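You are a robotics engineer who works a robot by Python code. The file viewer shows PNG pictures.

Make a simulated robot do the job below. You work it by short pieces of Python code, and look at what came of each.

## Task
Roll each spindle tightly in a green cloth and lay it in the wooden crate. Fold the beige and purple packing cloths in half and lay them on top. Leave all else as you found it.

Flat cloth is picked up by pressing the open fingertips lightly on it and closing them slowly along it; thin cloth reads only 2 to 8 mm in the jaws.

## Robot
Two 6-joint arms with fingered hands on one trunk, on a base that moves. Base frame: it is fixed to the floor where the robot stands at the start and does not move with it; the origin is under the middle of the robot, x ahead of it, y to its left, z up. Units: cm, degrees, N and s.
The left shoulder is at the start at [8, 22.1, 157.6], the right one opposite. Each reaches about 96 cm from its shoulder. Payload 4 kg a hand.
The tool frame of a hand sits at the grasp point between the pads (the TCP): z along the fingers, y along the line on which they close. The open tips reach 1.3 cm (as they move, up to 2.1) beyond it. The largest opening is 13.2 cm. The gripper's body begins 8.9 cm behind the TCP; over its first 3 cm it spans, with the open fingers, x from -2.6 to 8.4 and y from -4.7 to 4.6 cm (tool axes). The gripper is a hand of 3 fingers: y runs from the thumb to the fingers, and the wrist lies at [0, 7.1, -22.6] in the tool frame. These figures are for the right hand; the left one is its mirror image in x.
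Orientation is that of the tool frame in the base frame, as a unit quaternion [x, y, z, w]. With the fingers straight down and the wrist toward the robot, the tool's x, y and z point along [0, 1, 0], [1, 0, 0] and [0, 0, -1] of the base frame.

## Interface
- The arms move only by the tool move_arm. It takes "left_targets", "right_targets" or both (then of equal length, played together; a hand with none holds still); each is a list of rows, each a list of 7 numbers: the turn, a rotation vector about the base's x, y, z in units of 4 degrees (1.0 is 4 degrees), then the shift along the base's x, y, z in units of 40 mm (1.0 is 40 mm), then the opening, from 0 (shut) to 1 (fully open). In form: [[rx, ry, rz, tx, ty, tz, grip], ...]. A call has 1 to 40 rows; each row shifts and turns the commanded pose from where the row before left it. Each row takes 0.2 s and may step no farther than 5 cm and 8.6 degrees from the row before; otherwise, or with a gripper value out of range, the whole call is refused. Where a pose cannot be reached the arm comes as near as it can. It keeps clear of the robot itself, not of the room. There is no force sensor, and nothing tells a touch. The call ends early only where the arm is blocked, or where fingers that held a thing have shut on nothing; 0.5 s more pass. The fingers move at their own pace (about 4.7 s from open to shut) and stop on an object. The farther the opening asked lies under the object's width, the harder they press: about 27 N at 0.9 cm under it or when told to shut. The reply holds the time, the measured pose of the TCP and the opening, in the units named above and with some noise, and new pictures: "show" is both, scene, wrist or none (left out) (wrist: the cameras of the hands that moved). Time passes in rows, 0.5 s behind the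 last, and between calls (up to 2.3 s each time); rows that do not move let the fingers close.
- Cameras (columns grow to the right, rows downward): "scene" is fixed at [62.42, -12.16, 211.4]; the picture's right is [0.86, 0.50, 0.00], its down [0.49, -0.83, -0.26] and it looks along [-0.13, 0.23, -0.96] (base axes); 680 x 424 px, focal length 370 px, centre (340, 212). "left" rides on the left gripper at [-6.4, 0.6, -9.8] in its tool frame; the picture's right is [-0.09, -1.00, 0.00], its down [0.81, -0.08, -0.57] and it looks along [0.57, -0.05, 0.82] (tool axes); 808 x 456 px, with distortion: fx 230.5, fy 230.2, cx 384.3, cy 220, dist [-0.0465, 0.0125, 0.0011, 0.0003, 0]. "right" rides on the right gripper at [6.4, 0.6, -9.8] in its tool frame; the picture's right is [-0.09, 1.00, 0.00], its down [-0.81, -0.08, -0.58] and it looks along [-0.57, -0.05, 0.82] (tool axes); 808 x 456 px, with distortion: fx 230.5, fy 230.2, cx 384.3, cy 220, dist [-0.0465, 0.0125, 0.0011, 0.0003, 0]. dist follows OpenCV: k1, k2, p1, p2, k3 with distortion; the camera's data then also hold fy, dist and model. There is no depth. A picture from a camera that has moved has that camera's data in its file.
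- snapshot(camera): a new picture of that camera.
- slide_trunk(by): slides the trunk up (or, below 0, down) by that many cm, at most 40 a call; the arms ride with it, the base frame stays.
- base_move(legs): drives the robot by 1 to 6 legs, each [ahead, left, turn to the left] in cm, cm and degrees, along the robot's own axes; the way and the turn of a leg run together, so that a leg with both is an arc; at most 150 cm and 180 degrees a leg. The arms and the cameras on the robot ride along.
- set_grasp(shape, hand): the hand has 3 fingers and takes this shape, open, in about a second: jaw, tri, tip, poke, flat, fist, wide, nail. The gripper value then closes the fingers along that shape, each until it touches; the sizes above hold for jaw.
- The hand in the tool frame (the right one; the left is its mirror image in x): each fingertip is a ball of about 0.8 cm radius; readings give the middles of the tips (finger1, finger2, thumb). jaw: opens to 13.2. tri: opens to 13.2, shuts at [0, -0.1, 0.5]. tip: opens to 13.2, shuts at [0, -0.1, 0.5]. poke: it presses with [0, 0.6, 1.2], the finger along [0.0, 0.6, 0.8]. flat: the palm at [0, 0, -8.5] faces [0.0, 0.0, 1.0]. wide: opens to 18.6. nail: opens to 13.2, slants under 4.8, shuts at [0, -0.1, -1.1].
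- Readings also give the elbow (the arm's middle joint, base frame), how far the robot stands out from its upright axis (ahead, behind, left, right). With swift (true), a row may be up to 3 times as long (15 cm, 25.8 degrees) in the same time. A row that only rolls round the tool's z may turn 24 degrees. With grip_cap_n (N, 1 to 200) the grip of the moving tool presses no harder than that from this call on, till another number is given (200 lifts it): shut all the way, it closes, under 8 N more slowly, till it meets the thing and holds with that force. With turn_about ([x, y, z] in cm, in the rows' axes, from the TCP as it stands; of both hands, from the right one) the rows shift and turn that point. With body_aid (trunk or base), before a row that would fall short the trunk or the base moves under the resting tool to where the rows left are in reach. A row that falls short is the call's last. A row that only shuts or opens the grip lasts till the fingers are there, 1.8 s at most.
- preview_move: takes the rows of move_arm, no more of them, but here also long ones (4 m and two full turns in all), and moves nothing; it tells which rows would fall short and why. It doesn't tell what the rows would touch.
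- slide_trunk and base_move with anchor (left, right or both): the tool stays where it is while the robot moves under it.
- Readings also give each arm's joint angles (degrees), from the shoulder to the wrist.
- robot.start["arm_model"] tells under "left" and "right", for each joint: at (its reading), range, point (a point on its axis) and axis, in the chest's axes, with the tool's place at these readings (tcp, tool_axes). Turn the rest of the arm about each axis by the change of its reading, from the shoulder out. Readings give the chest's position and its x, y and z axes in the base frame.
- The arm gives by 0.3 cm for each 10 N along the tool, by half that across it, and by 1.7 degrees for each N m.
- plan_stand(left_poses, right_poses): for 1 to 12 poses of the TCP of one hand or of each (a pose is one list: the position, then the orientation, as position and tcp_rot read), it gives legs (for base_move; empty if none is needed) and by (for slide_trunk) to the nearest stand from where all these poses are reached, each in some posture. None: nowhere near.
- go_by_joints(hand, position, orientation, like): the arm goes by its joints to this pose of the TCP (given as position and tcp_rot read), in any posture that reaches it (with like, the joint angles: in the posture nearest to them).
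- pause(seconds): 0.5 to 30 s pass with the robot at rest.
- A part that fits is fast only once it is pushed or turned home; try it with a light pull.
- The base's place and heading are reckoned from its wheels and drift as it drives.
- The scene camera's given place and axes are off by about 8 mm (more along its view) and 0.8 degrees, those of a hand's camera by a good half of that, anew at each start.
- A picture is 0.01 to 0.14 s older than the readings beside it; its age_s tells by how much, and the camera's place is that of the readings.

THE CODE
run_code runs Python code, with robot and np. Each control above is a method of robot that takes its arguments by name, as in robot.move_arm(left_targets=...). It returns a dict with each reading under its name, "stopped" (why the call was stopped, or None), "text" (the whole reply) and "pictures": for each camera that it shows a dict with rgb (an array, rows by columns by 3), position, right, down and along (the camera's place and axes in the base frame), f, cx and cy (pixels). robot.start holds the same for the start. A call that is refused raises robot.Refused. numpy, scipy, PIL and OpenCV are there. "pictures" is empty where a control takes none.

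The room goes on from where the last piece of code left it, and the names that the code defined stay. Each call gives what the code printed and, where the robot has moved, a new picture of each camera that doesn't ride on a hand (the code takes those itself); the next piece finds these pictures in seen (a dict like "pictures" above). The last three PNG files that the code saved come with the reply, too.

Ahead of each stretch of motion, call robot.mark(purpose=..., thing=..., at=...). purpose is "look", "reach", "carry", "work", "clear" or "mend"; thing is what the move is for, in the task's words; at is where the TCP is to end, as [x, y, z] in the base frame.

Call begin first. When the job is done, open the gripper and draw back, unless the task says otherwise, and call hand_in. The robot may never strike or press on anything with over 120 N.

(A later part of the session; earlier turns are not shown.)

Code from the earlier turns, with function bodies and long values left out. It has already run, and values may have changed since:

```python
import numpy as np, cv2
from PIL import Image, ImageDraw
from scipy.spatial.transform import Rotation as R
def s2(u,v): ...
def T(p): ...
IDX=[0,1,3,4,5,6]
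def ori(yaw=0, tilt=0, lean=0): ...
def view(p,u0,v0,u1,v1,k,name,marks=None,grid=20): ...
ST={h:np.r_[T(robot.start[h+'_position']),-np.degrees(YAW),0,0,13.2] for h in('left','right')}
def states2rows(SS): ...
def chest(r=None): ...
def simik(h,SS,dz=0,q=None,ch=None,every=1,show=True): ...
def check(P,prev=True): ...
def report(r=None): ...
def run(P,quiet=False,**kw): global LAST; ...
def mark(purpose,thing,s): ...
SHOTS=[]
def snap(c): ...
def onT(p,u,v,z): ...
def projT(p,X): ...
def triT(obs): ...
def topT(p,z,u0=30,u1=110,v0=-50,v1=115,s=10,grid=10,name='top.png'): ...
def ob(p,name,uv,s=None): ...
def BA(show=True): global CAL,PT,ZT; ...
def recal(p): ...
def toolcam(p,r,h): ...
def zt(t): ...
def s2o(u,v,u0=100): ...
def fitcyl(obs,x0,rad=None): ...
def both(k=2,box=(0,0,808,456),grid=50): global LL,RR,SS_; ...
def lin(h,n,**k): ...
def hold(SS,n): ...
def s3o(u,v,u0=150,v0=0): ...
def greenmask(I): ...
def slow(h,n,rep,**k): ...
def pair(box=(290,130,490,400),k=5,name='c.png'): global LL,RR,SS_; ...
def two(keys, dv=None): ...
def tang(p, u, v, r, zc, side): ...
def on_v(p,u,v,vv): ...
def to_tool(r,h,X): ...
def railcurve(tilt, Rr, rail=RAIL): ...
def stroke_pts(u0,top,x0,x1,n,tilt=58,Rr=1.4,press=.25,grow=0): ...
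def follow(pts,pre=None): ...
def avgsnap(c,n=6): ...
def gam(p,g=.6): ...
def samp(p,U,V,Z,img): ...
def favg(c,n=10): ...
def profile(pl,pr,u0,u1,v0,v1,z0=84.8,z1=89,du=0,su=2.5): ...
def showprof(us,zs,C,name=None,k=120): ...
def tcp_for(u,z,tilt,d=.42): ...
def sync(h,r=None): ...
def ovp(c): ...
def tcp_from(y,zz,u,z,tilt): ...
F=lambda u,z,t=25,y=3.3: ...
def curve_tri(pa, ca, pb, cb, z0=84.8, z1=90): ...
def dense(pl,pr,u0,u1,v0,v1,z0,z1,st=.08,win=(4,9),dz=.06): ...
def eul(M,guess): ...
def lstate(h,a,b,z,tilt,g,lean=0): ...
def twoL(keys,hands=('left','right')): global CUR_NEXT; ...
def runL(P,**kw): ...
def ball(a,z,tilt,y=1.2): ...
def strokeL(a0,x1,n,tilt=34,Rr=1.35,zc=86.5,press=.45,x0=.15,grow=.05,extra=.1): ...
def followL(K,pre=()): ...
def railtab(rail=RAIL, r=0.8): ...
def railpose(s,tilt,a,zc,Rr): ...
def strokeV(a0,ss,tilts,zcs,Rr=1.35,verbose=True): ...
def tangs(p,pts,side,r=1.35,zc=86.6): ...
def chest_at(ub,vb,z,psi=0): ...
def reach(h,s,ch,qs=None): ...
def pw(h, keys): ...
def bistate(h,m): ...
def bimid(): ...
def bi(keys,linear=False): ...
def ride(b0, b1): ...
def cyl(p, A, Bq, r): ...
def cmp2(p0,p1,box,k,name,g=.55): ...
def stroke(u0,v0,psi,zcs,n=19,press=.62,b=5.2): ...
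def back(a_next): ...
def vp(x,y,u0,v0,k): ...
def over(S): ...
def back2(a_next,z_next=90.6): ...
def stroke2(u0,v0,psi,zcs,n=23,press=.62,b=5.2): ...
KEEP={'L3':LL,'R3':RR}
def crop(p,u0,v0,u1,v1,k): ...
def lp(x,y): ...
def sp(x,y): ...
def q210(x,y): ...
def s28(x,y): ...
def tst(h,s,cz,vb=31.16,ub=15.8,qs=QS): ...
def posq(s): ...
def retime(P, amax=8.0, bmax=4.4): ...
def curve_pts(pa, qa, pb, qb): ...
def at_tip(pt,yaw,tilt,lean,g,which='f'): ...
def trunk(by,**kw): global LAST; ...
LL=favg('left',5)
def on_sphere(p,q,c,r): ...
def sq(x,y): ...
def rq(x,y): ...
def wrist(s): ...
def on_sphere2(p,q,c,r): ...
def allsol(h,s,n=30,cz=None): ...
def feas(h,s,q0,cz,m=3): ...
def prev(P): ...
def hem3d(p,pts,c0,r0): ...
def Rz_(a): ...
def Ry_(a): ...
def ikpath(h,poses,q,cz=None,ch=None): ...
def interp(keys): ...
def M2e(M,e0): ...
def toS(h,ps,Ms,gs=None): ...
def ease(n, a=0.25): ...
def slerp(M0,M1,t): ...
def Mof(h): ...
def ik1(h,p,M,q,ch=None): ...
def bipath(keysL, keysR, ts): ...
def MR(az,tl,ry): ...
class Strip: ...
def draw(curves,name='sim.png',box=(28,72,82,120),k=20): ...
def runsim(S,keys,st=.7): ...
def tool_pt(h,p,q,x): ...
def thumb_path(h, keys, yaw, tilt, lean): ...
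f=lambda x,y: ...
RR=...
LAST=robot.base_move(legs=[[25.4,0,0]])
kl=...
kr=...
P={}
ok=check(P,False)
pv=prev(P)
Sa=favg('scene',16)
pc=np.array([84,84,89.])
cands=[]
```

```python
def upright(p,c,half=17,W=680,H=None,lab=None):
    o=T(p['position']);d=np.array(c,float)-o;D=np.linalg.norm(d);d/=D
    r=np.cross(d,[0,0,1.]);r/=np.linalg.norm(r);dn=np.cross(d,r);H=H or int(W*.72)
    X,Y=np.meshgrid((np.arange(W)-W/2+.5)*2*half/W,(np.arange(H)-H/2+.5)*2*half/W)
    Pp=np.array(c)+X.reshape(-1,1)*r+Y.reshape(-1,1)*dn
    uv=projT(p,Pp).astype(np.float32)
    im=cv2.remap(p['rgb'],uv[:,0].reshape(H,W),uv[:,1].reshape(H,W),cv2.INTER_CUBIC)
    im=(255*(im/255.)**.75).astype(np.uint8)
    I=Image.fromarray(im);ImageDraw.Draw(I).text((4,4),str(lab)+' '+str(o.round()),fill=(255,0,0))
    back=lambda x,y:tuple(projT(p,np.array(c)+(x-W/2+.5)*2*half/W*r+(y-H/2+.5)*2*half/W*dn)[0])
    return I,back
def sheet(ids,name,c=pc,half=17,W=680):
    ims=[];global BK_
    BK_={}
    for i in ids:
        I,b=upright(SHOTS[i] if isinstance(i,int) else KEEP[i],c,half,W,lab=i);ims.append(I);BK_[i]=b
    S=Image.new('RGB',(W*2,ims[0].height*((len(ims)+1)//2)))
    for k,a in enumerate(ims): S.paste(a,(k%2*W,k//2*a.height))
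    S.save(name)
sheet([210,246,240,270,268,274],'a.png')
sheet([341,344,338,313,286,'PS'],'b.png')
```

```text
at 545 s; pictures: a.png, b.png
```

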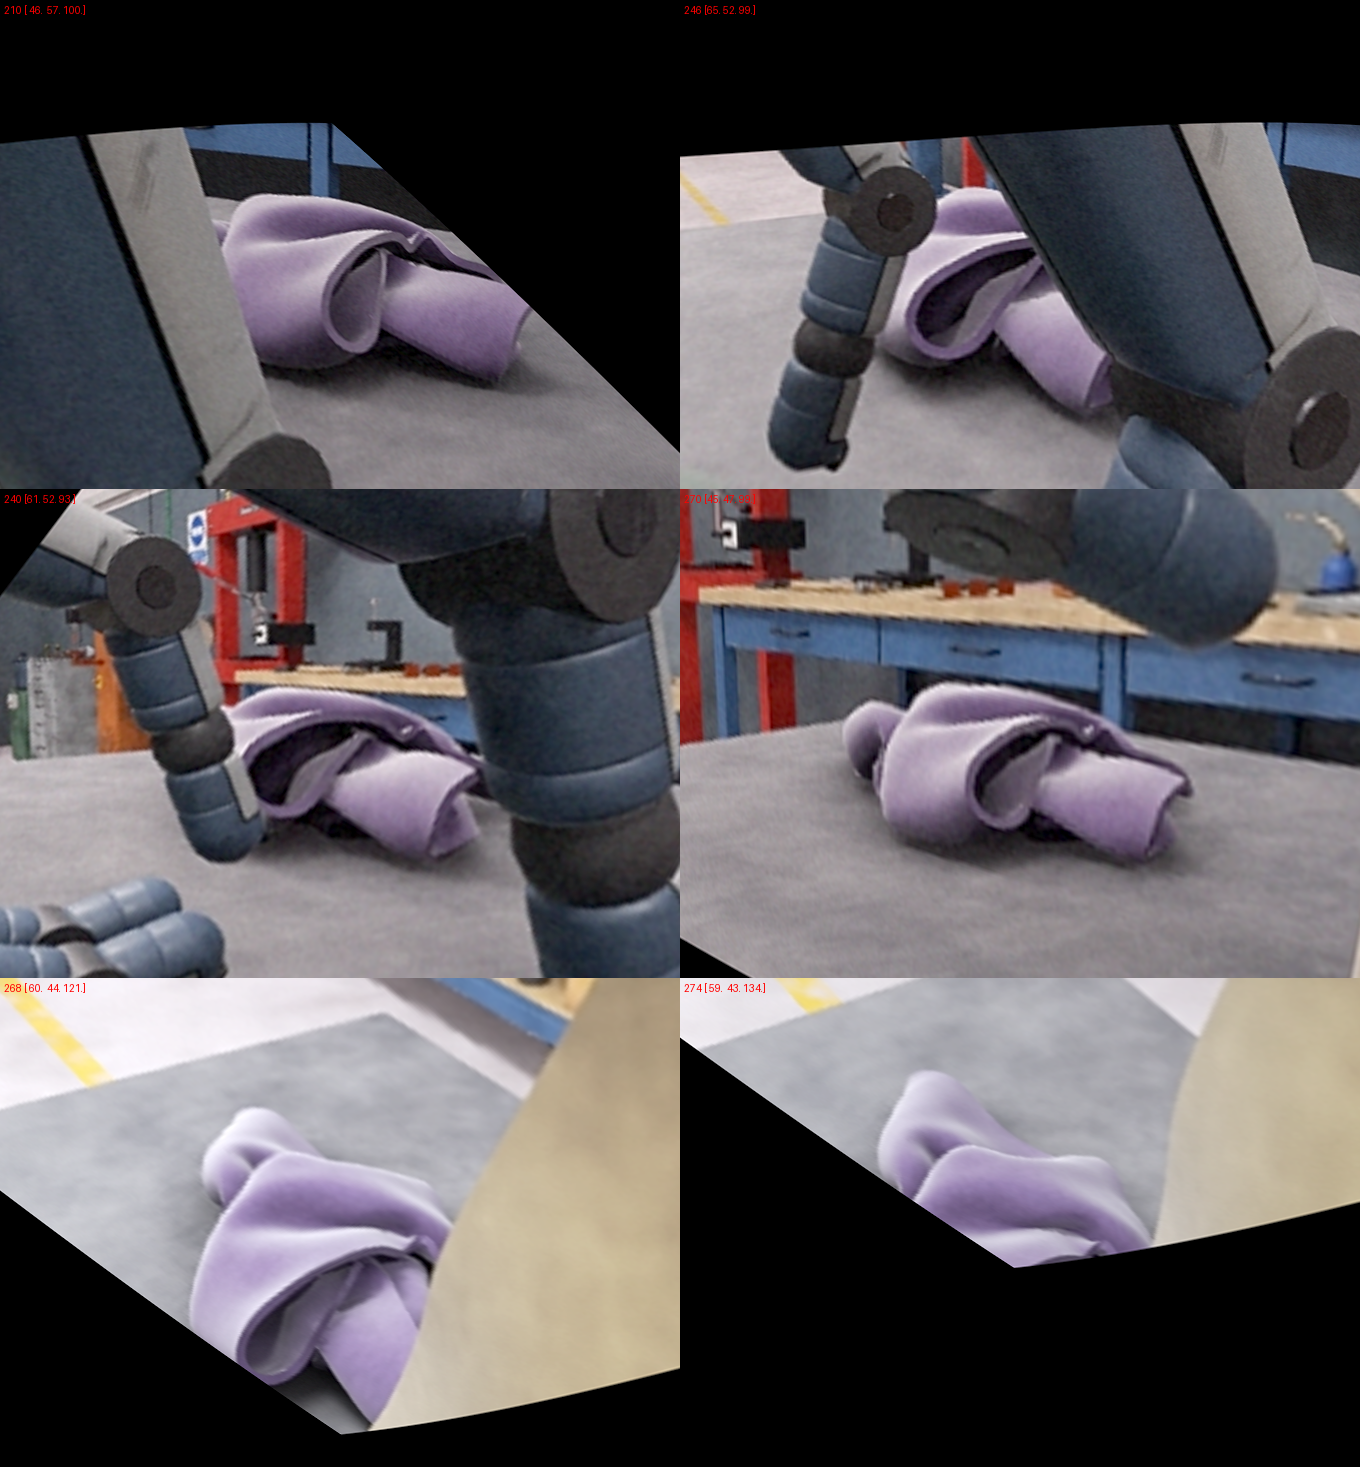

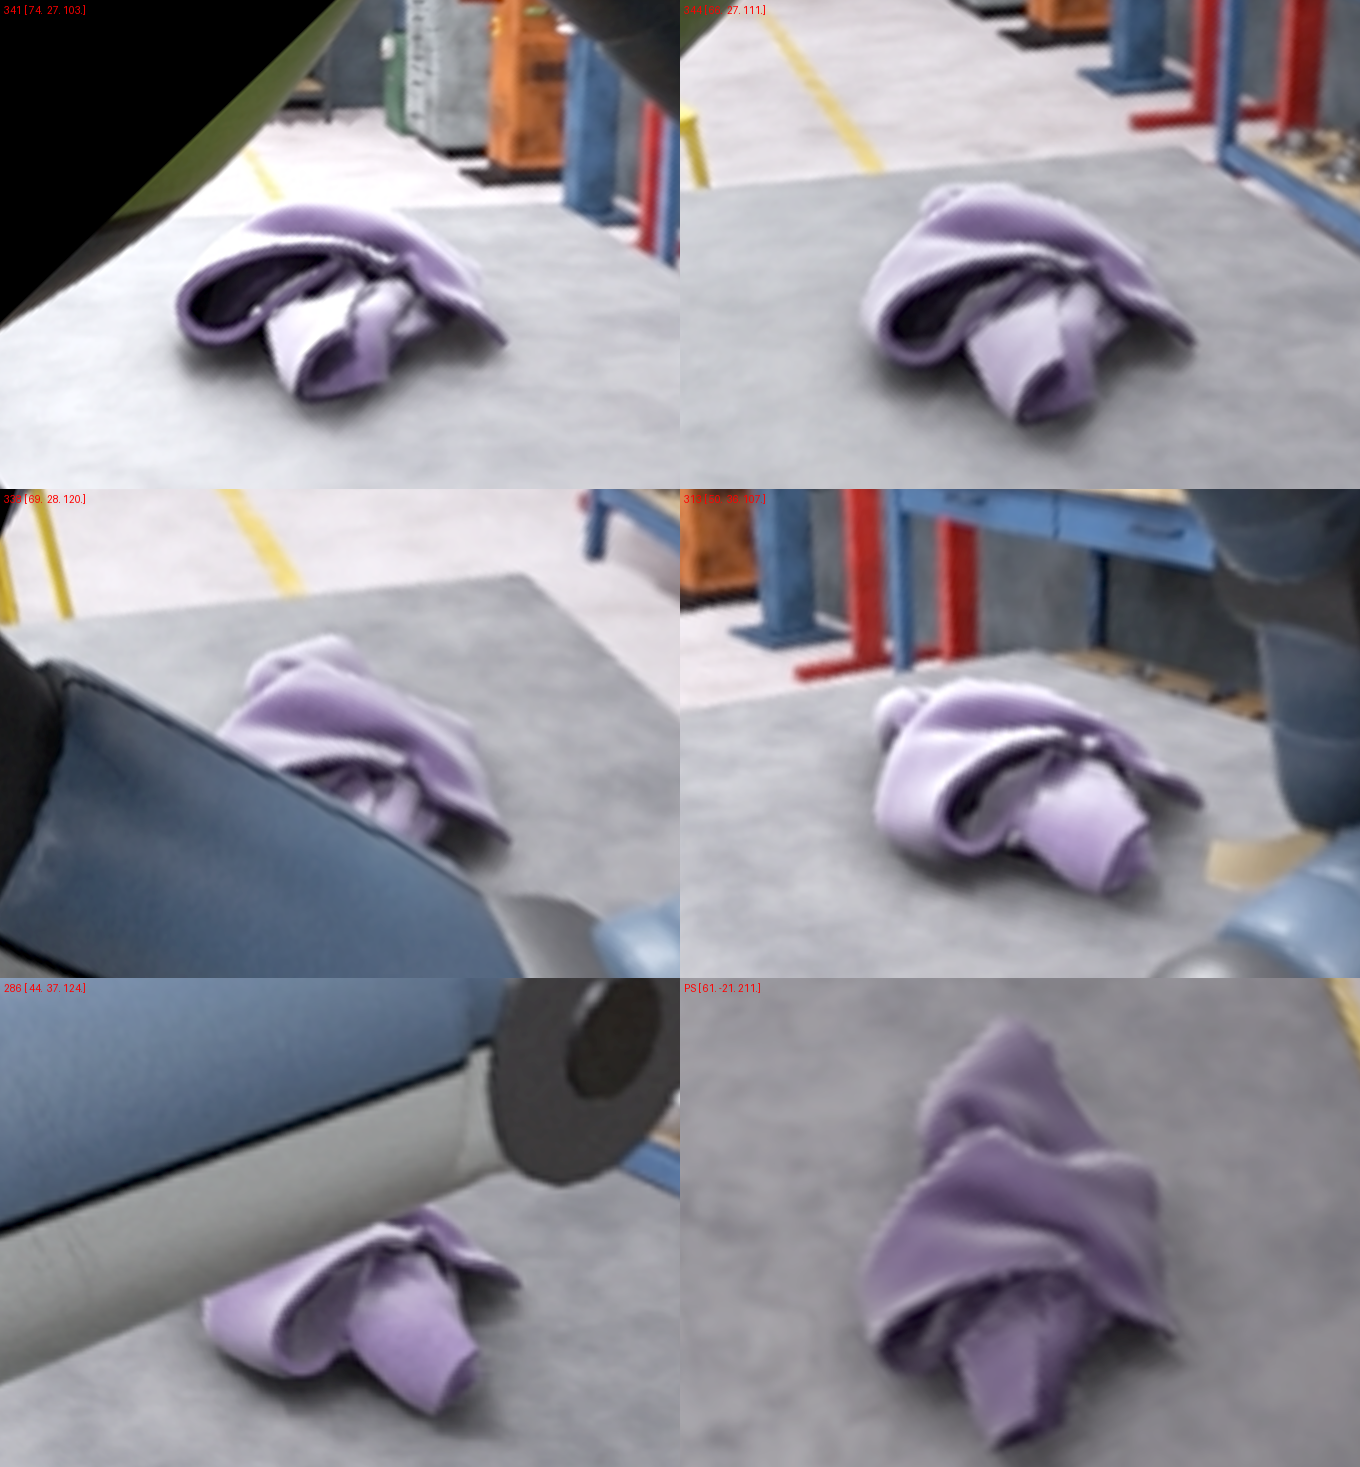

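```python
ids=[341,344,338,313,286,'PS',270,268,210,246,240]
BK2={}
for i in ids:
    BK2[i]=upright(SHOTS[i] if isinstance(i,int) else KEEP[i],pc,17,680)[1]
G=lambda i:SHOTS[i] if isinstance(i,int) else KEEP[i]
def tr(d): return triT([(G(i),*BK2[i](*q)) for i,q in d.items()])
print('P1',tr({341:(507,345),344:(515,342),338:(511,351),313:(522,314),286:(520,307),'PS':(492,360),270:(512,304)}))
print('kink',tr({341:(400,265),344:(408,268),338:(410,272),313:(410,250),286:(418,255),'PS':(395,280),270:(410,243),268:(415,265),210:(415,240)}))
print('inner tip',tr({341:(340,262),270:(372,250),268:(355,280),210:(380,250),246:(358,260),240:(360,250)}))
print('tube bottom',tr({341:(300,398),344:(340,420),313:(422,400),286:(432,435),'PS':(315,470),270:(465,370),240:(435,368)}))
print('tube top',tr({341:(352,335),344:(378,360),313:(466,332),286:(475,372),'PS':(358,445),270:(503,287),240:(475,280)}))
# bigger views
I1,b1=upright(SHOTS[268],[82,79,90],10,1000,800,268);I2,b2=upright(SHOTS[341],[83,78,89.5],11,1000,700,341);I3,b3=upright(SHOTS[246],[80,79,90],9,1000,700,246)
I1.save('a.png');I2.save('b.png');I3.save('c.png')
```

```text
P1 (array([90.75, 77.81, 85.53]), [0.2, 0.19, 0.22, 0.15, 0.06, 0.33, 0.39])
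kink (array([86.43, 81.05, 88.82]), [0.25, 0.3, 0.35, 0.28, 0.15, 0.28, 0.41, 0.2, 0.31])
inner tip (array([83.32, 81.19, 89.01]), [0.28, 0.13, 0.22, 0.23, 0.01, 0.14])
tube bottom (array([80.43, 73.14, 85.37]), [0.19, 0.22, 0.1, 0.15, 0.08, 0.25, 0.25])
tube top (array([82.12, 72.37, 88.41]), [0.49, 0.25, 0.04, 0.1, 0.42, 0.56, 0.51])
at 545 s; pictures: a.png, b.png, c.png
```

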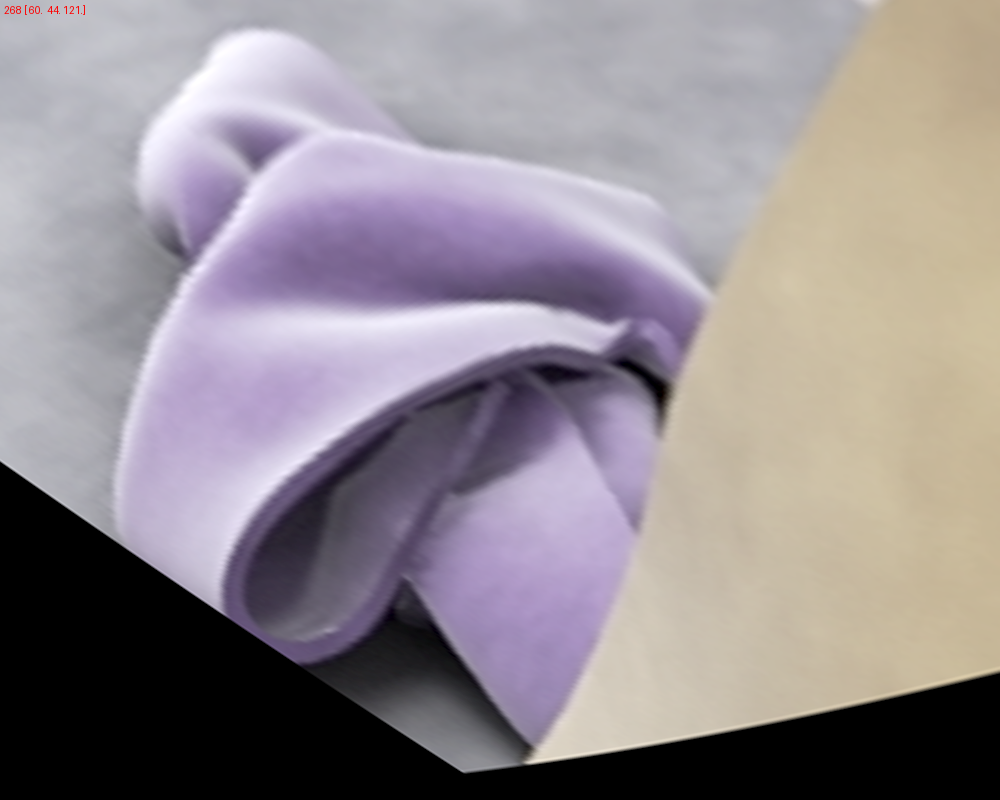

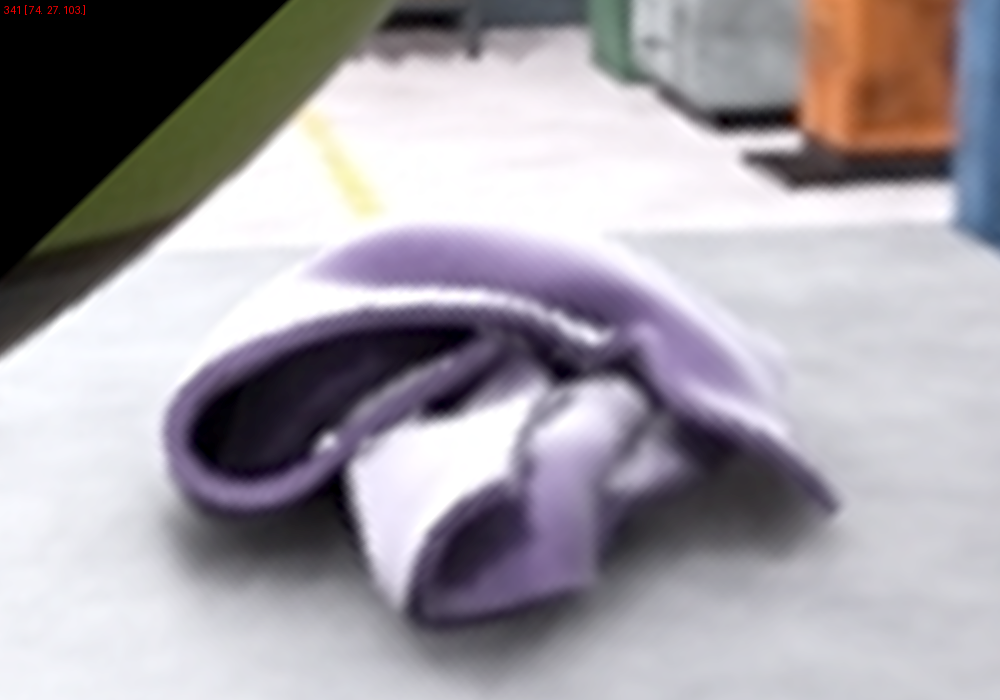

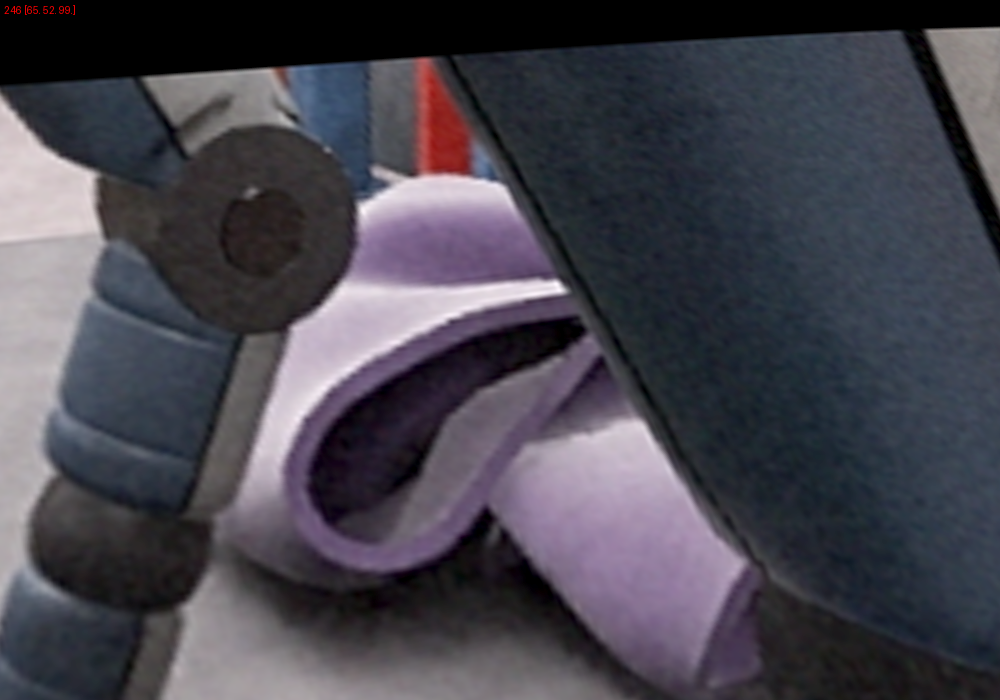

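```python
def MA(az,tl,roll=0): return Rz_(az)@ori(0,tl,0)@R.from_euler('z',roll,degrees=True).as_matrix()
c_,A_=chest();print(T(c_))
qL=np.array(LAST['left_joint angles'],float)
for cz in (140,137,134,131,128):
    row=[]
    for az,tl in ((60,45),(70,42),(70,48),(80,45)):
        q,e=ik1('left',[89.5,82,87.5],MA(az,tl),qL,(np.r_[c_[:2],cz],A_));row.append((q[IDX].round().astype(int).tolist(),round(e,1)))
    print(cz,row)
# column foot
print([onT(SS_,*q,30).round(0) for q in [(287,168),(276,201)]])
print('e2',[onT(Sa,*vp(x,y,462,32,14),86).round(1) for x,y in [(612,862),(650,770),(710,650),(758,560)]])
```

```text
[ 15.19555403  31.29477173 158.46      ]
140 [([17, 53, 23, -4, -72, 44], 0.0), ([16, 59, 12, -1, -68, 53], 0.9), ([15, 58, 12, -7, -64, 57], 0.4), ([15, 58, 12, -4, -65, 64], 1.6)]
137 [([17, 49, 36, -3, -81, 43], 0.0), ([16, 61, 12, -2, -72, 54], 0.1), ([15, 53, 27, -7, -76, 56], 0.0), ([15, 61, 12, -4, -69, 65], 0.8)]
134 [([17, 47, 44, -3, -88, 43], 0.0), ([16, 54, 31, -2, -85, 53], 0.0), ([15, 50, 38, -7, -83, 55], 0.0), ([15, 63, 12, -5, -73, 66], 0.1)]
131 [([17, 47, 50, -3, -93, 43], 0.0), ([16, 53, 39, -2, -91, 53], 0.0), ([15, 49, 45, -6, -89, 55], 0.0), ([15, 57, 30, -5, -85, 65], 0.0)]
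128 [([17, 47, 54, -3, -98, 42], 0.0), ([16, 53, 45, -2, -96, 53], 0.0), ([15, 49, 50, -7, -94, 54], 0.0), ([15, 56, 38, -4, -92, 65], 0.0)]
[array([ 9., 37., 30.]), array([11., 18., 30.])]
e2 [array([90.7, 77.6, 86. ]), array([90.9, 80.8, 86. ]), array([91.5, 85.1, 86. ]), array([92. , 88.4, 86. ])]
at 545 s; pictures: none, as the robot has not moved
```

```python
MW=ori(90,85,45)
P=bipath([([77,48,111],MA(30,45),3.5),([86.3,73,118.5],MA(72,44),4)],[([66,15,105.5],slerp(Mof('right'),MW,[.45])[0],4),([62,26,105],MW,5)],[9,20])
ok=check(P,False);pv=prev(P);print(ok,pv)
q=simik('right',P['right'],show=False);print(ik1('right',[62,26,105],MW,q,(np.r_[c_[:2],132.5],A_)))
```

```text
left 20 rows, max turn 4.4, max shift 3.2
left ik err max 0.00 at 2 min [ -27.   11.   67.   -4. -111.   27.] max [  8.  41.  97.  -1. -99.  62.] step [2. 4. 5. 0. 1. 2.] end [   8.   41.   67.   -4. -106.   62.]
right 20 rows, max turn 6.9, max shift 1.4
right ik err max 0.00 at 17 min [ -18.  -27.   93. -141. -100.  -13.] max [ -1.   4. 112.  -0. -20.  54.] step [ 2.  4.  3. 18.  7. 13.] end [ -17.  -24.   93. -141.  -20.   54.]
True ['every row is in reach']
(array([-16.92513506, -27.82145187,   0.        , 139.7285467 , -26.04300838, -29.63308888, -65.4580231 ]), 2.429028594285195e-13)
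at 545 s; pictures: scene
```

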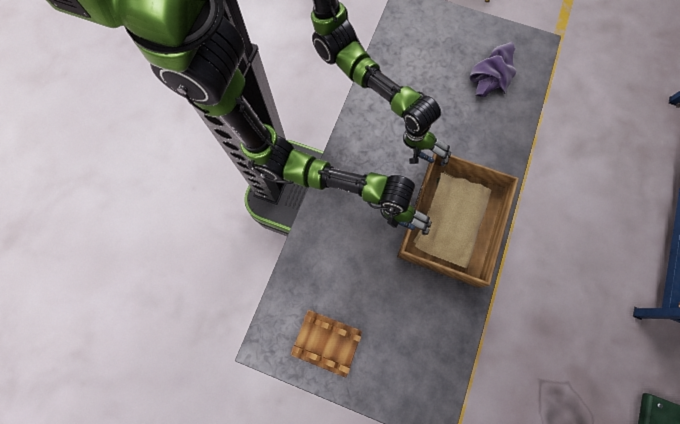

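```python
P=bipath([([77,48,111],MA(30,45),3.5),([86.3,73,118.5],MA(72,44),4)],[([65,12,113],MA(8,62),3.5),([58,16,122],MA(20,85),4)],[8,18])
ok=check(P,False);pv=prev(P);print(ok,pv)
if ok and 'every row' in pv[0]:
    mark('reach','purple packing cloth, free corner',[88.8,81,87.5])
    run(P)
    both(2);KEEP['PL1']=LL
    I1,b1=upright(LL,[85,84,88],16,1100,900,'L');I1.save('a.png')
```

```text
left 18 rows, max turn 5.0, max shift 3.5
left ik err max 0.00 at 15 min [ -27.   11.   67.   -4. -111.   27.] max [  8.  41.  97.  -1. -99.  62.] step [3. 4. 5. 0. 1. 3.] end [   8.   41.   67.   -4. -106.   62.]
right 18 rows, max turn 3.2, max shift 2.0
right ik err max 0.00 at 18 min [  -1.  -37.   98.   -0. -100.  -25.] max [  4.   4. 141.  18. -63.   1.] step [1. 3. 5. 2. 3. 3.] end [  4. -37. 141.  18. -63. -25.]
True ['every row is in reach']
left cmd [ 86.3   73.   118.5   65.69  16.62  41.35   4.  ] off [-0.18  0.06  0.07] [0.1 0.2 0.1] w 3.78 tips [[-1.21, 2.81, 0.61], [1.16, 2.71, 0.59], [0.02, -2.9, 0.4]] q [8.2, 40.4, 68.5, -3.9, -107.1, 61.9]
right cmd [ 58.    16.   122.     1.82  84.68  19.92   4.  ] off [-0.12  0.05  0.11] [0.2 0.1 0. ] w 3.82 tips [[1.21, 2.7, 0.6], [-1.27, 2.7, 0.5], [-0.05, -2.92, 0.41]] q [4.3, -38.0, 142.0, 18.8, -62.7, -25.9]
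t 549.7 chest [10.13, 33.38, 158.46] base [9.82, 32.84, 9.6]
at 550 s; pictures: scene, r.png, l.png, a.png
```

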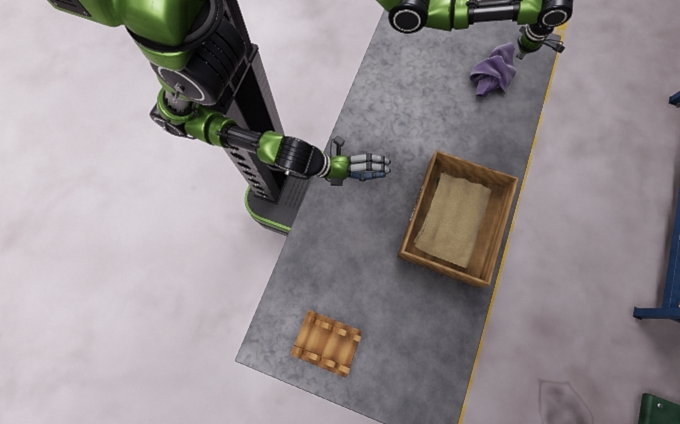

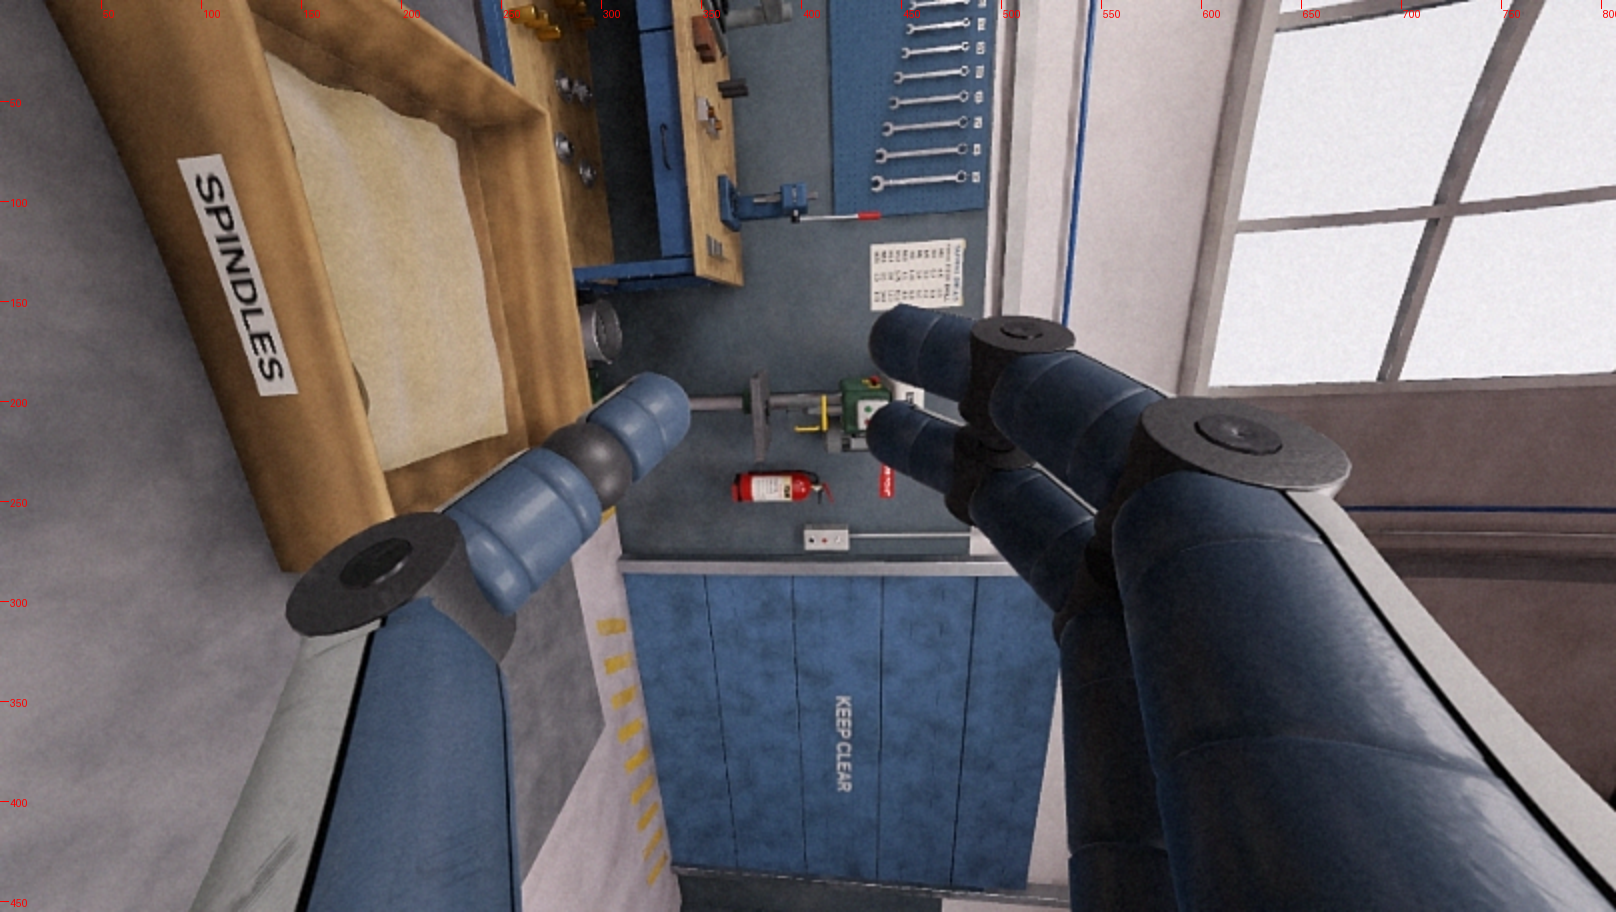

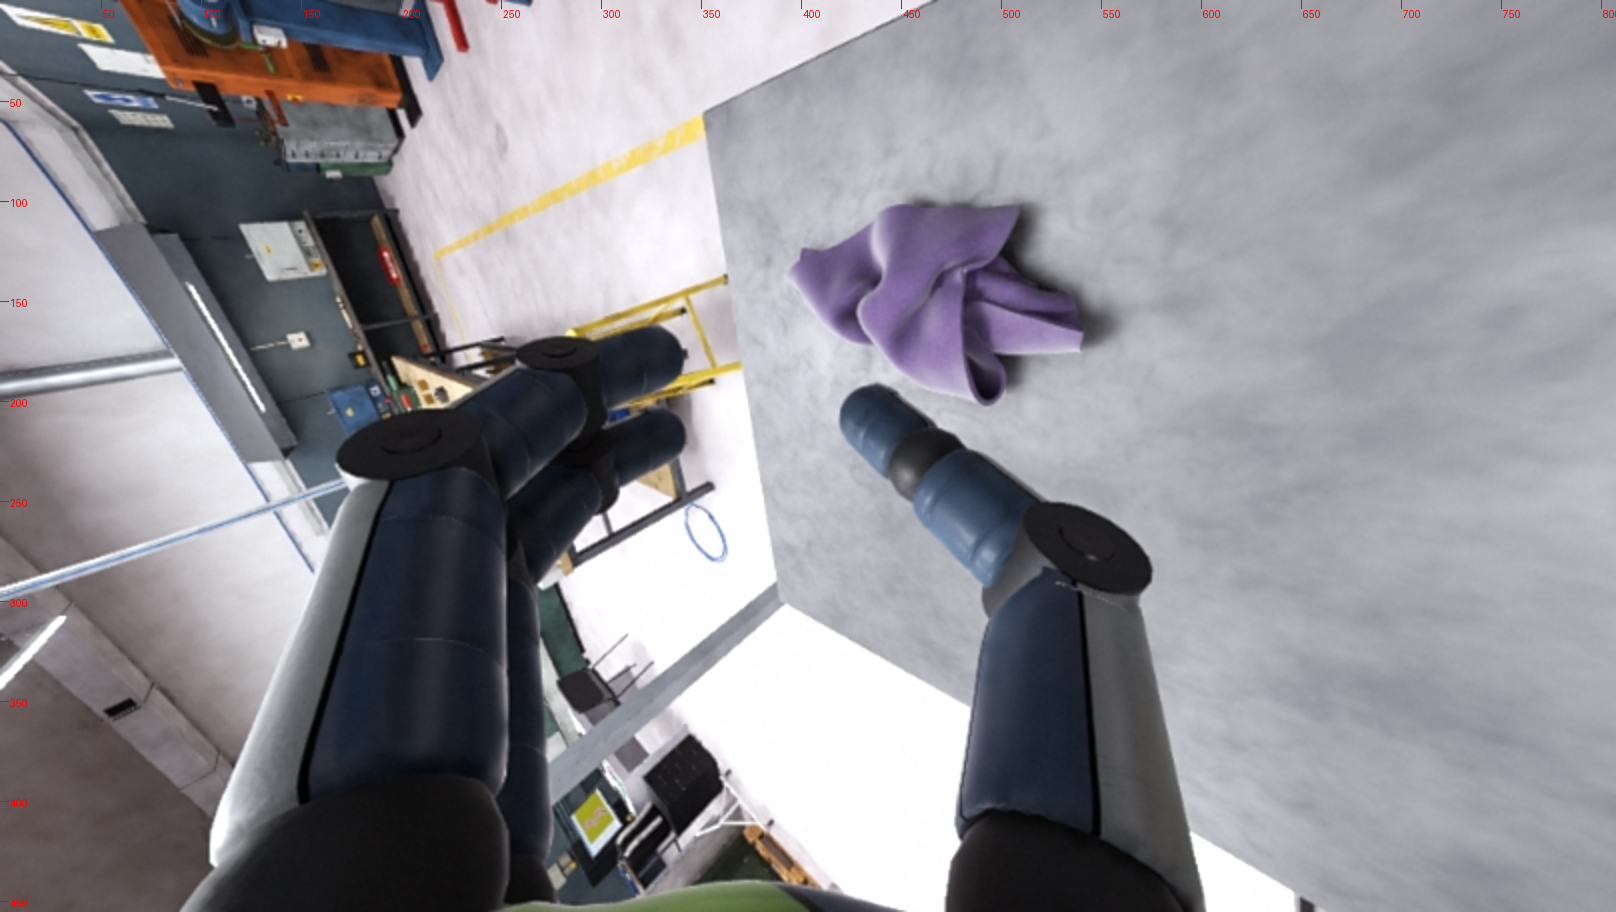

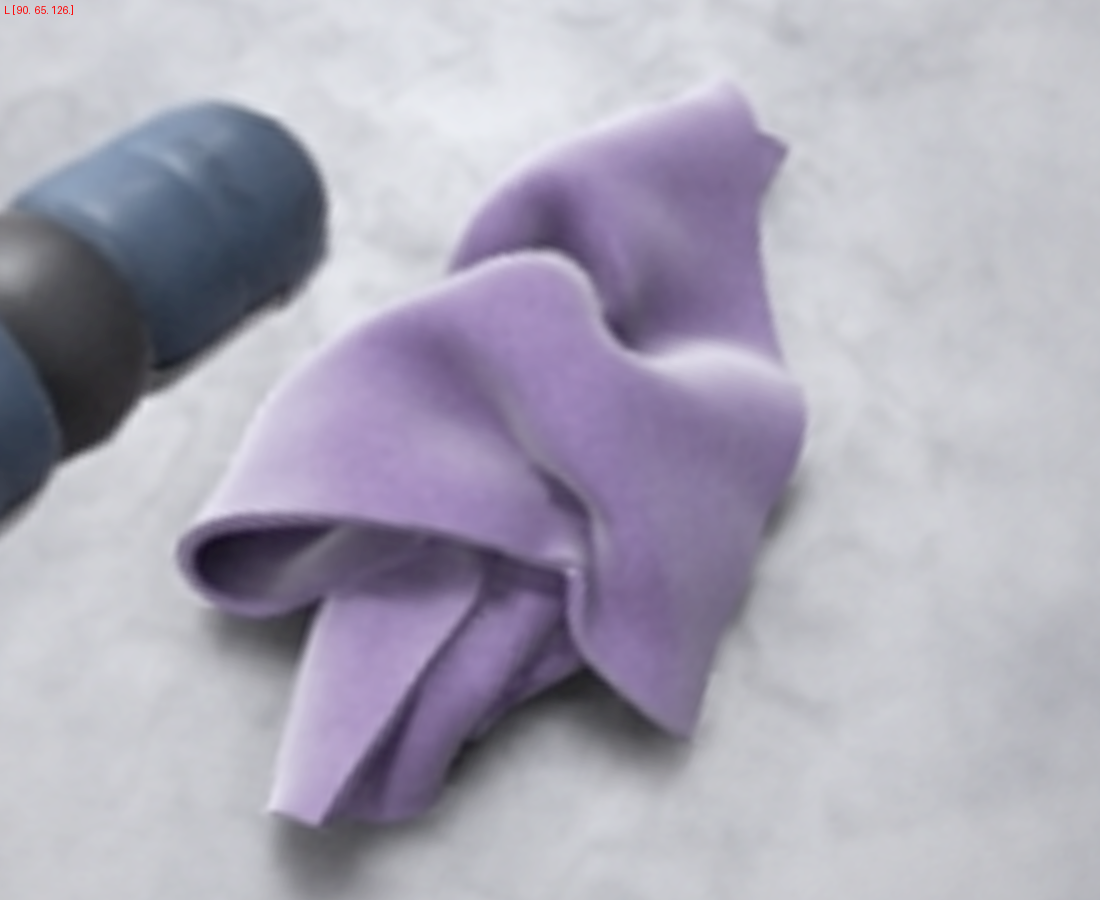

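```python
La=favg('left',10);KEEP['PL1']=La
I1,b1=upright(La,[89,92,87],9,1000,1100,'L');I1.save('a.png')
I2,b2=upright(Sa,[89,92,87],9,800,900,'S');I2.save('b.png')
I3,b3=upright(SHOTS[274],[89,92,87],9,800,700,'274');I3.save('c.png')
I0,b0=upright(La,[85,84,88],16,1100,900,'L')
print('P1',triT([(La,*b0(690,738)),(G(341),*BK2[341](507,345)),(G(286),*BK2[286](520,307))]))
print('P4',[onT(La,*b0(787,150),z).round(1) for z in (85.3,86,87)],[projT(Sa,onT(La,*b0(787,150),z))[0].round(1) for z in (85.3,86,87)])
```

```text
P1 (array([90.76, 77.54, 85.52]), [0.15, 0.08, 0.21])
P4 [array([89.7, 98.9, 85.3]), array([89.7, 98.3, 86. ]), array([89.7, 97.5, 87. ])] [array([515.7,  49.6]), array([516.2,  49.6]), array([516.8,  49.5])]
at 550 s; pictures: a.png, b.png, c.png
```

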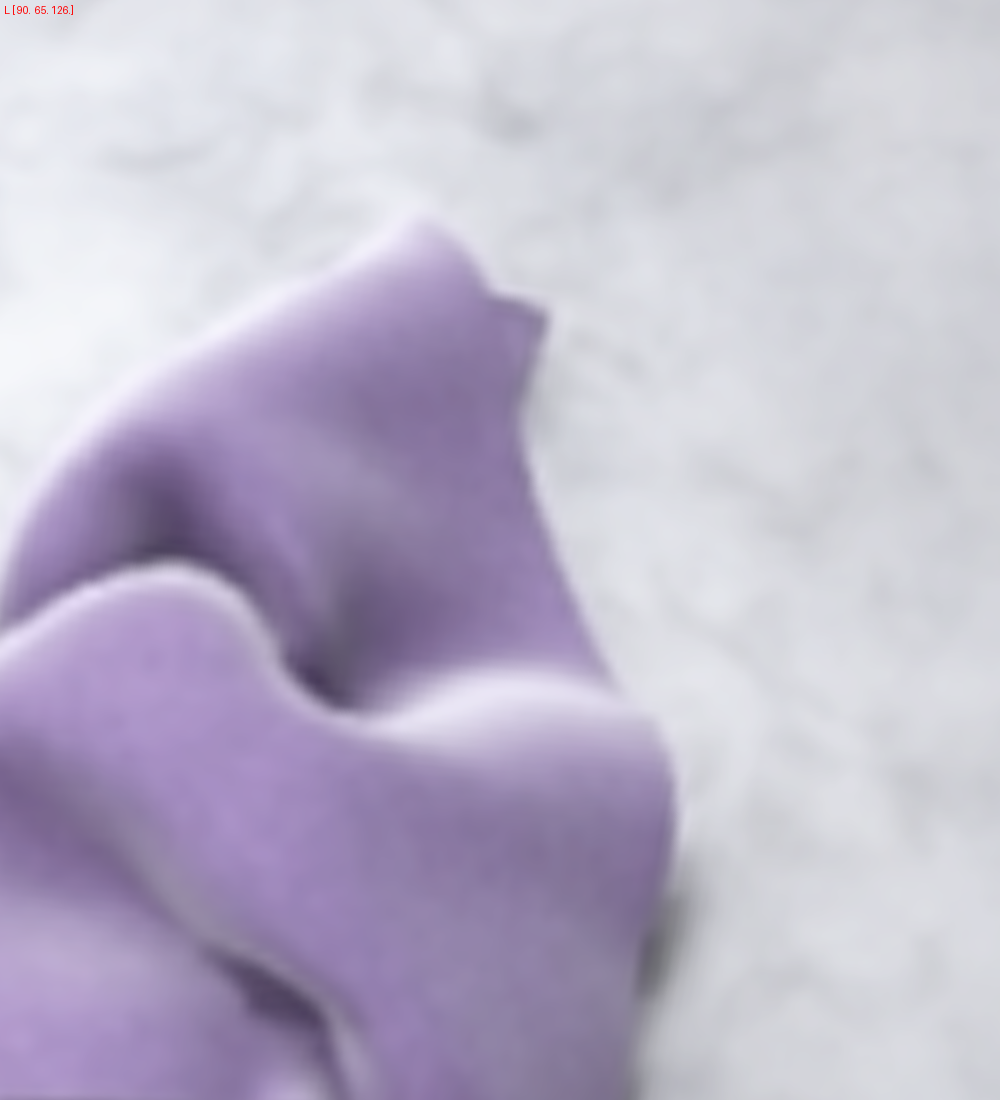

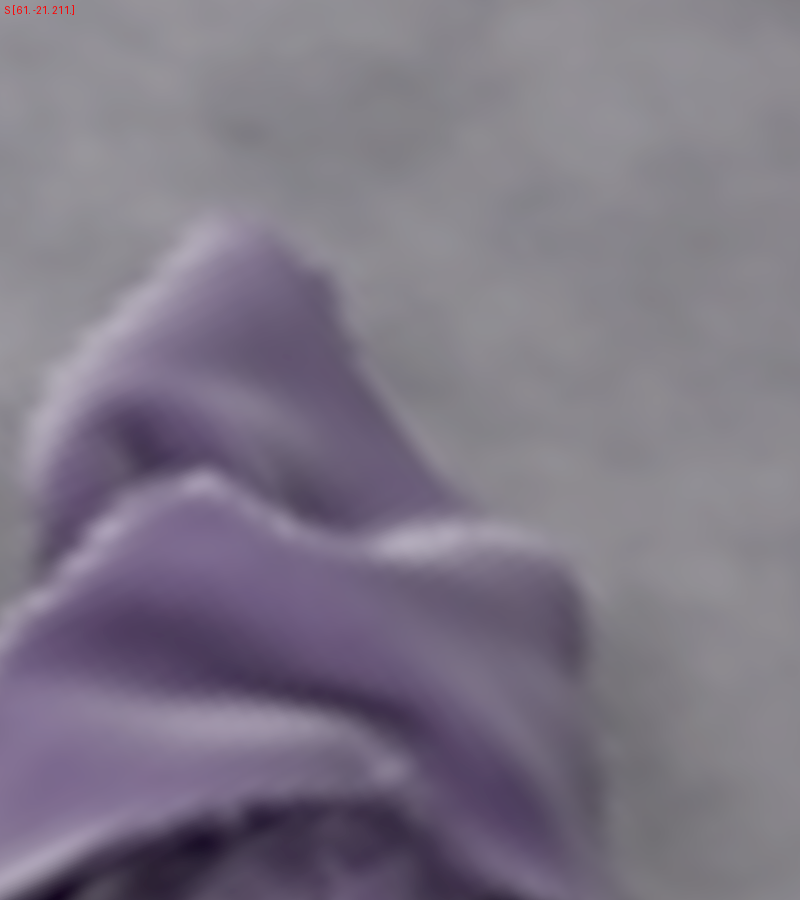

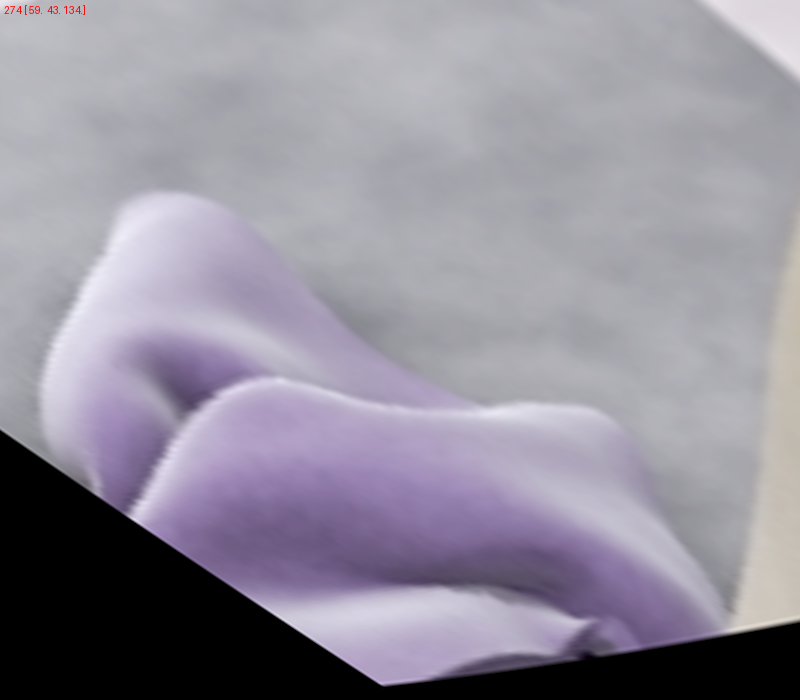

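```python
p=KEEP['F1'][0]
print('foot',[onT(p,*s2(*q),0).round(0) for q in [(1185,655),(1205,678),(1190,690)]])
print('table corners',onT(La,*s2(703,115),85).round(1),onT(La,*s2(778,582),85).round(1))
# base outline from the scene picture taken at the back stand
S_=KEEP['S1'][2]
p2=KEEP['F2'][2]
print('base outline (stand u=-9.7,v=31.2)',[onT(p2,*q,28).round(0) for q in [(305,168),(299,140),(285,222),(265,227),(201,185),(245,126)]])
for ub,vb in ((22,62),(24,66),(26,66),(28,60)):
    for cz in (146,140,134):
        ch=chest_at(ub+.3,vb,cz)
        a=ik1('left',[88.5,97,87.5],MA(-90,44),[0,30,0,60,0,-80,-100],ch);b=ik1('right',[89.3,81,87.5],MA(85,44),[0,30,0,60,0,-80,-100],ch)
        print(ub,vb,cz,a[0][IDX].round(),round(a[1],1),b[0][IDX].round(),round(b[1],1))
```

```text
foot [array([ 40., 106.,   0.]), array([ 36., 106.,   0.]), array([ 36., 111.,   0.])]
table corners [105.4 111.8  85. ] [ 38.9 111.5  85. ]
base outline (stand u=-9.7,v=31.2) [array([17., 41., 28.]), array([ 8., 55., 28.]), array([19., 10., 28.]), array([10.,  4., 28.]), array([-30.,  12.,  28.]), array([-23.,  51.,  28.])]
22 62 146 [  22.   53.   12.    4.  -65. -112.] 0.8 [-28.  53.  12.   2. -58. -55.] 2.7
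22 62 140 [  22.   46.   36.    4.  -84. -112.] 0.0 [-28.  58.  12.   3. -67. -58.] 0.7
22 62 134 [  22.   44.   50.    4.  -96. -112.] 0.0 [-28.  52.  34.   3. -85. -58.] 0.0
24 66 146 [  19.   41.   35.    4.  -78. -110.] 0.0 [-25.  53.  12.   4. -62. -61.] 0.5
24 66 140 [  19.   37.   53.    4.  -91. -109.] 0.0 [-25.  44.  40.   4. -82. -60.] 0.0
24 66 134 [  19.   37.   63.    4. -101. -108.] 0.0 [-25.  42.  54.   4. -94. -60.] 0.0
26 66 146 [  20.   35.   46.    4.  -82. -110.] 0.0 [-26.  44.  30.   4. -72. -60.] 0.0
26 66 140 [  20.   33.   60.    4.  -94. -109.] 0.0 [-26.  39.  50.   4. -87. -59.] 0.0
26 66 134 [  20.   33.   69.    4. -104. -109.] 0.0 [-26.  38.  61.   4. -97. -59.] 0.0
28 60 146 [  26.   37.   43.    4.  -82. -116.] 0.0 [-32.  53.  12.   4. -63. -55.] 0.1
28 60 140 [  26.   34.   58.    4.  -94. -116.] 0.0 [-32.  42.  44.   3. -84. -53.] 0.0
28 60 134 [  26.   34.   68.    4. -104. -115.] 0.0 [-32.  41.  56.   3. -95. -53.] 0.0
at 550 s; pictures: none, as the robot has not moved
```

```python
mark('reach','purple packing cloth, the two corners of its far hem',[97.5,106,118.5])
LAST=robot.base_move(legs=[[11.2,33,0]])
print(LAST['stopped'])
for h in ST: sync(h)
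report();print(T(np.r_[LAST['robot x, y, heading'][:2],0]))
both(2)
```

```text
None
left cmd [ 97.65 106.01 118.5   64.99  16.87  41.21   4.  ] off [0. 0. 0.] [-0. -0. -0.] w 3.78 tips [[-1.21, 2.81, 0.61], [1.16, 2.71, 0.59], [0.02, -2.9, 0.4]] q [8.2, 40.4, 68.5, -3.9, -107.1, 61.9]
right cmd [ 68.82  49.25 122.07   1.69  84.64  19.34   4.  ] off [0. 0. 0.] [-0. -0.  0.] w 3.82 tips [[1.21, 2.7, 0.6], [-1.27, 2.7, 0.5], [-0.05, -2.92, 0.41]] q [4.4, -38.0, 141.9, 18.8, -62.7, -26.0]
t 552.6 chest [15.93, 68.41, 158.46] base [15.43, 68.11, 8.6]
[25.72489698 64.92523912  0.        ]
at 553 s; pictures: scene, r.png, l.png
```

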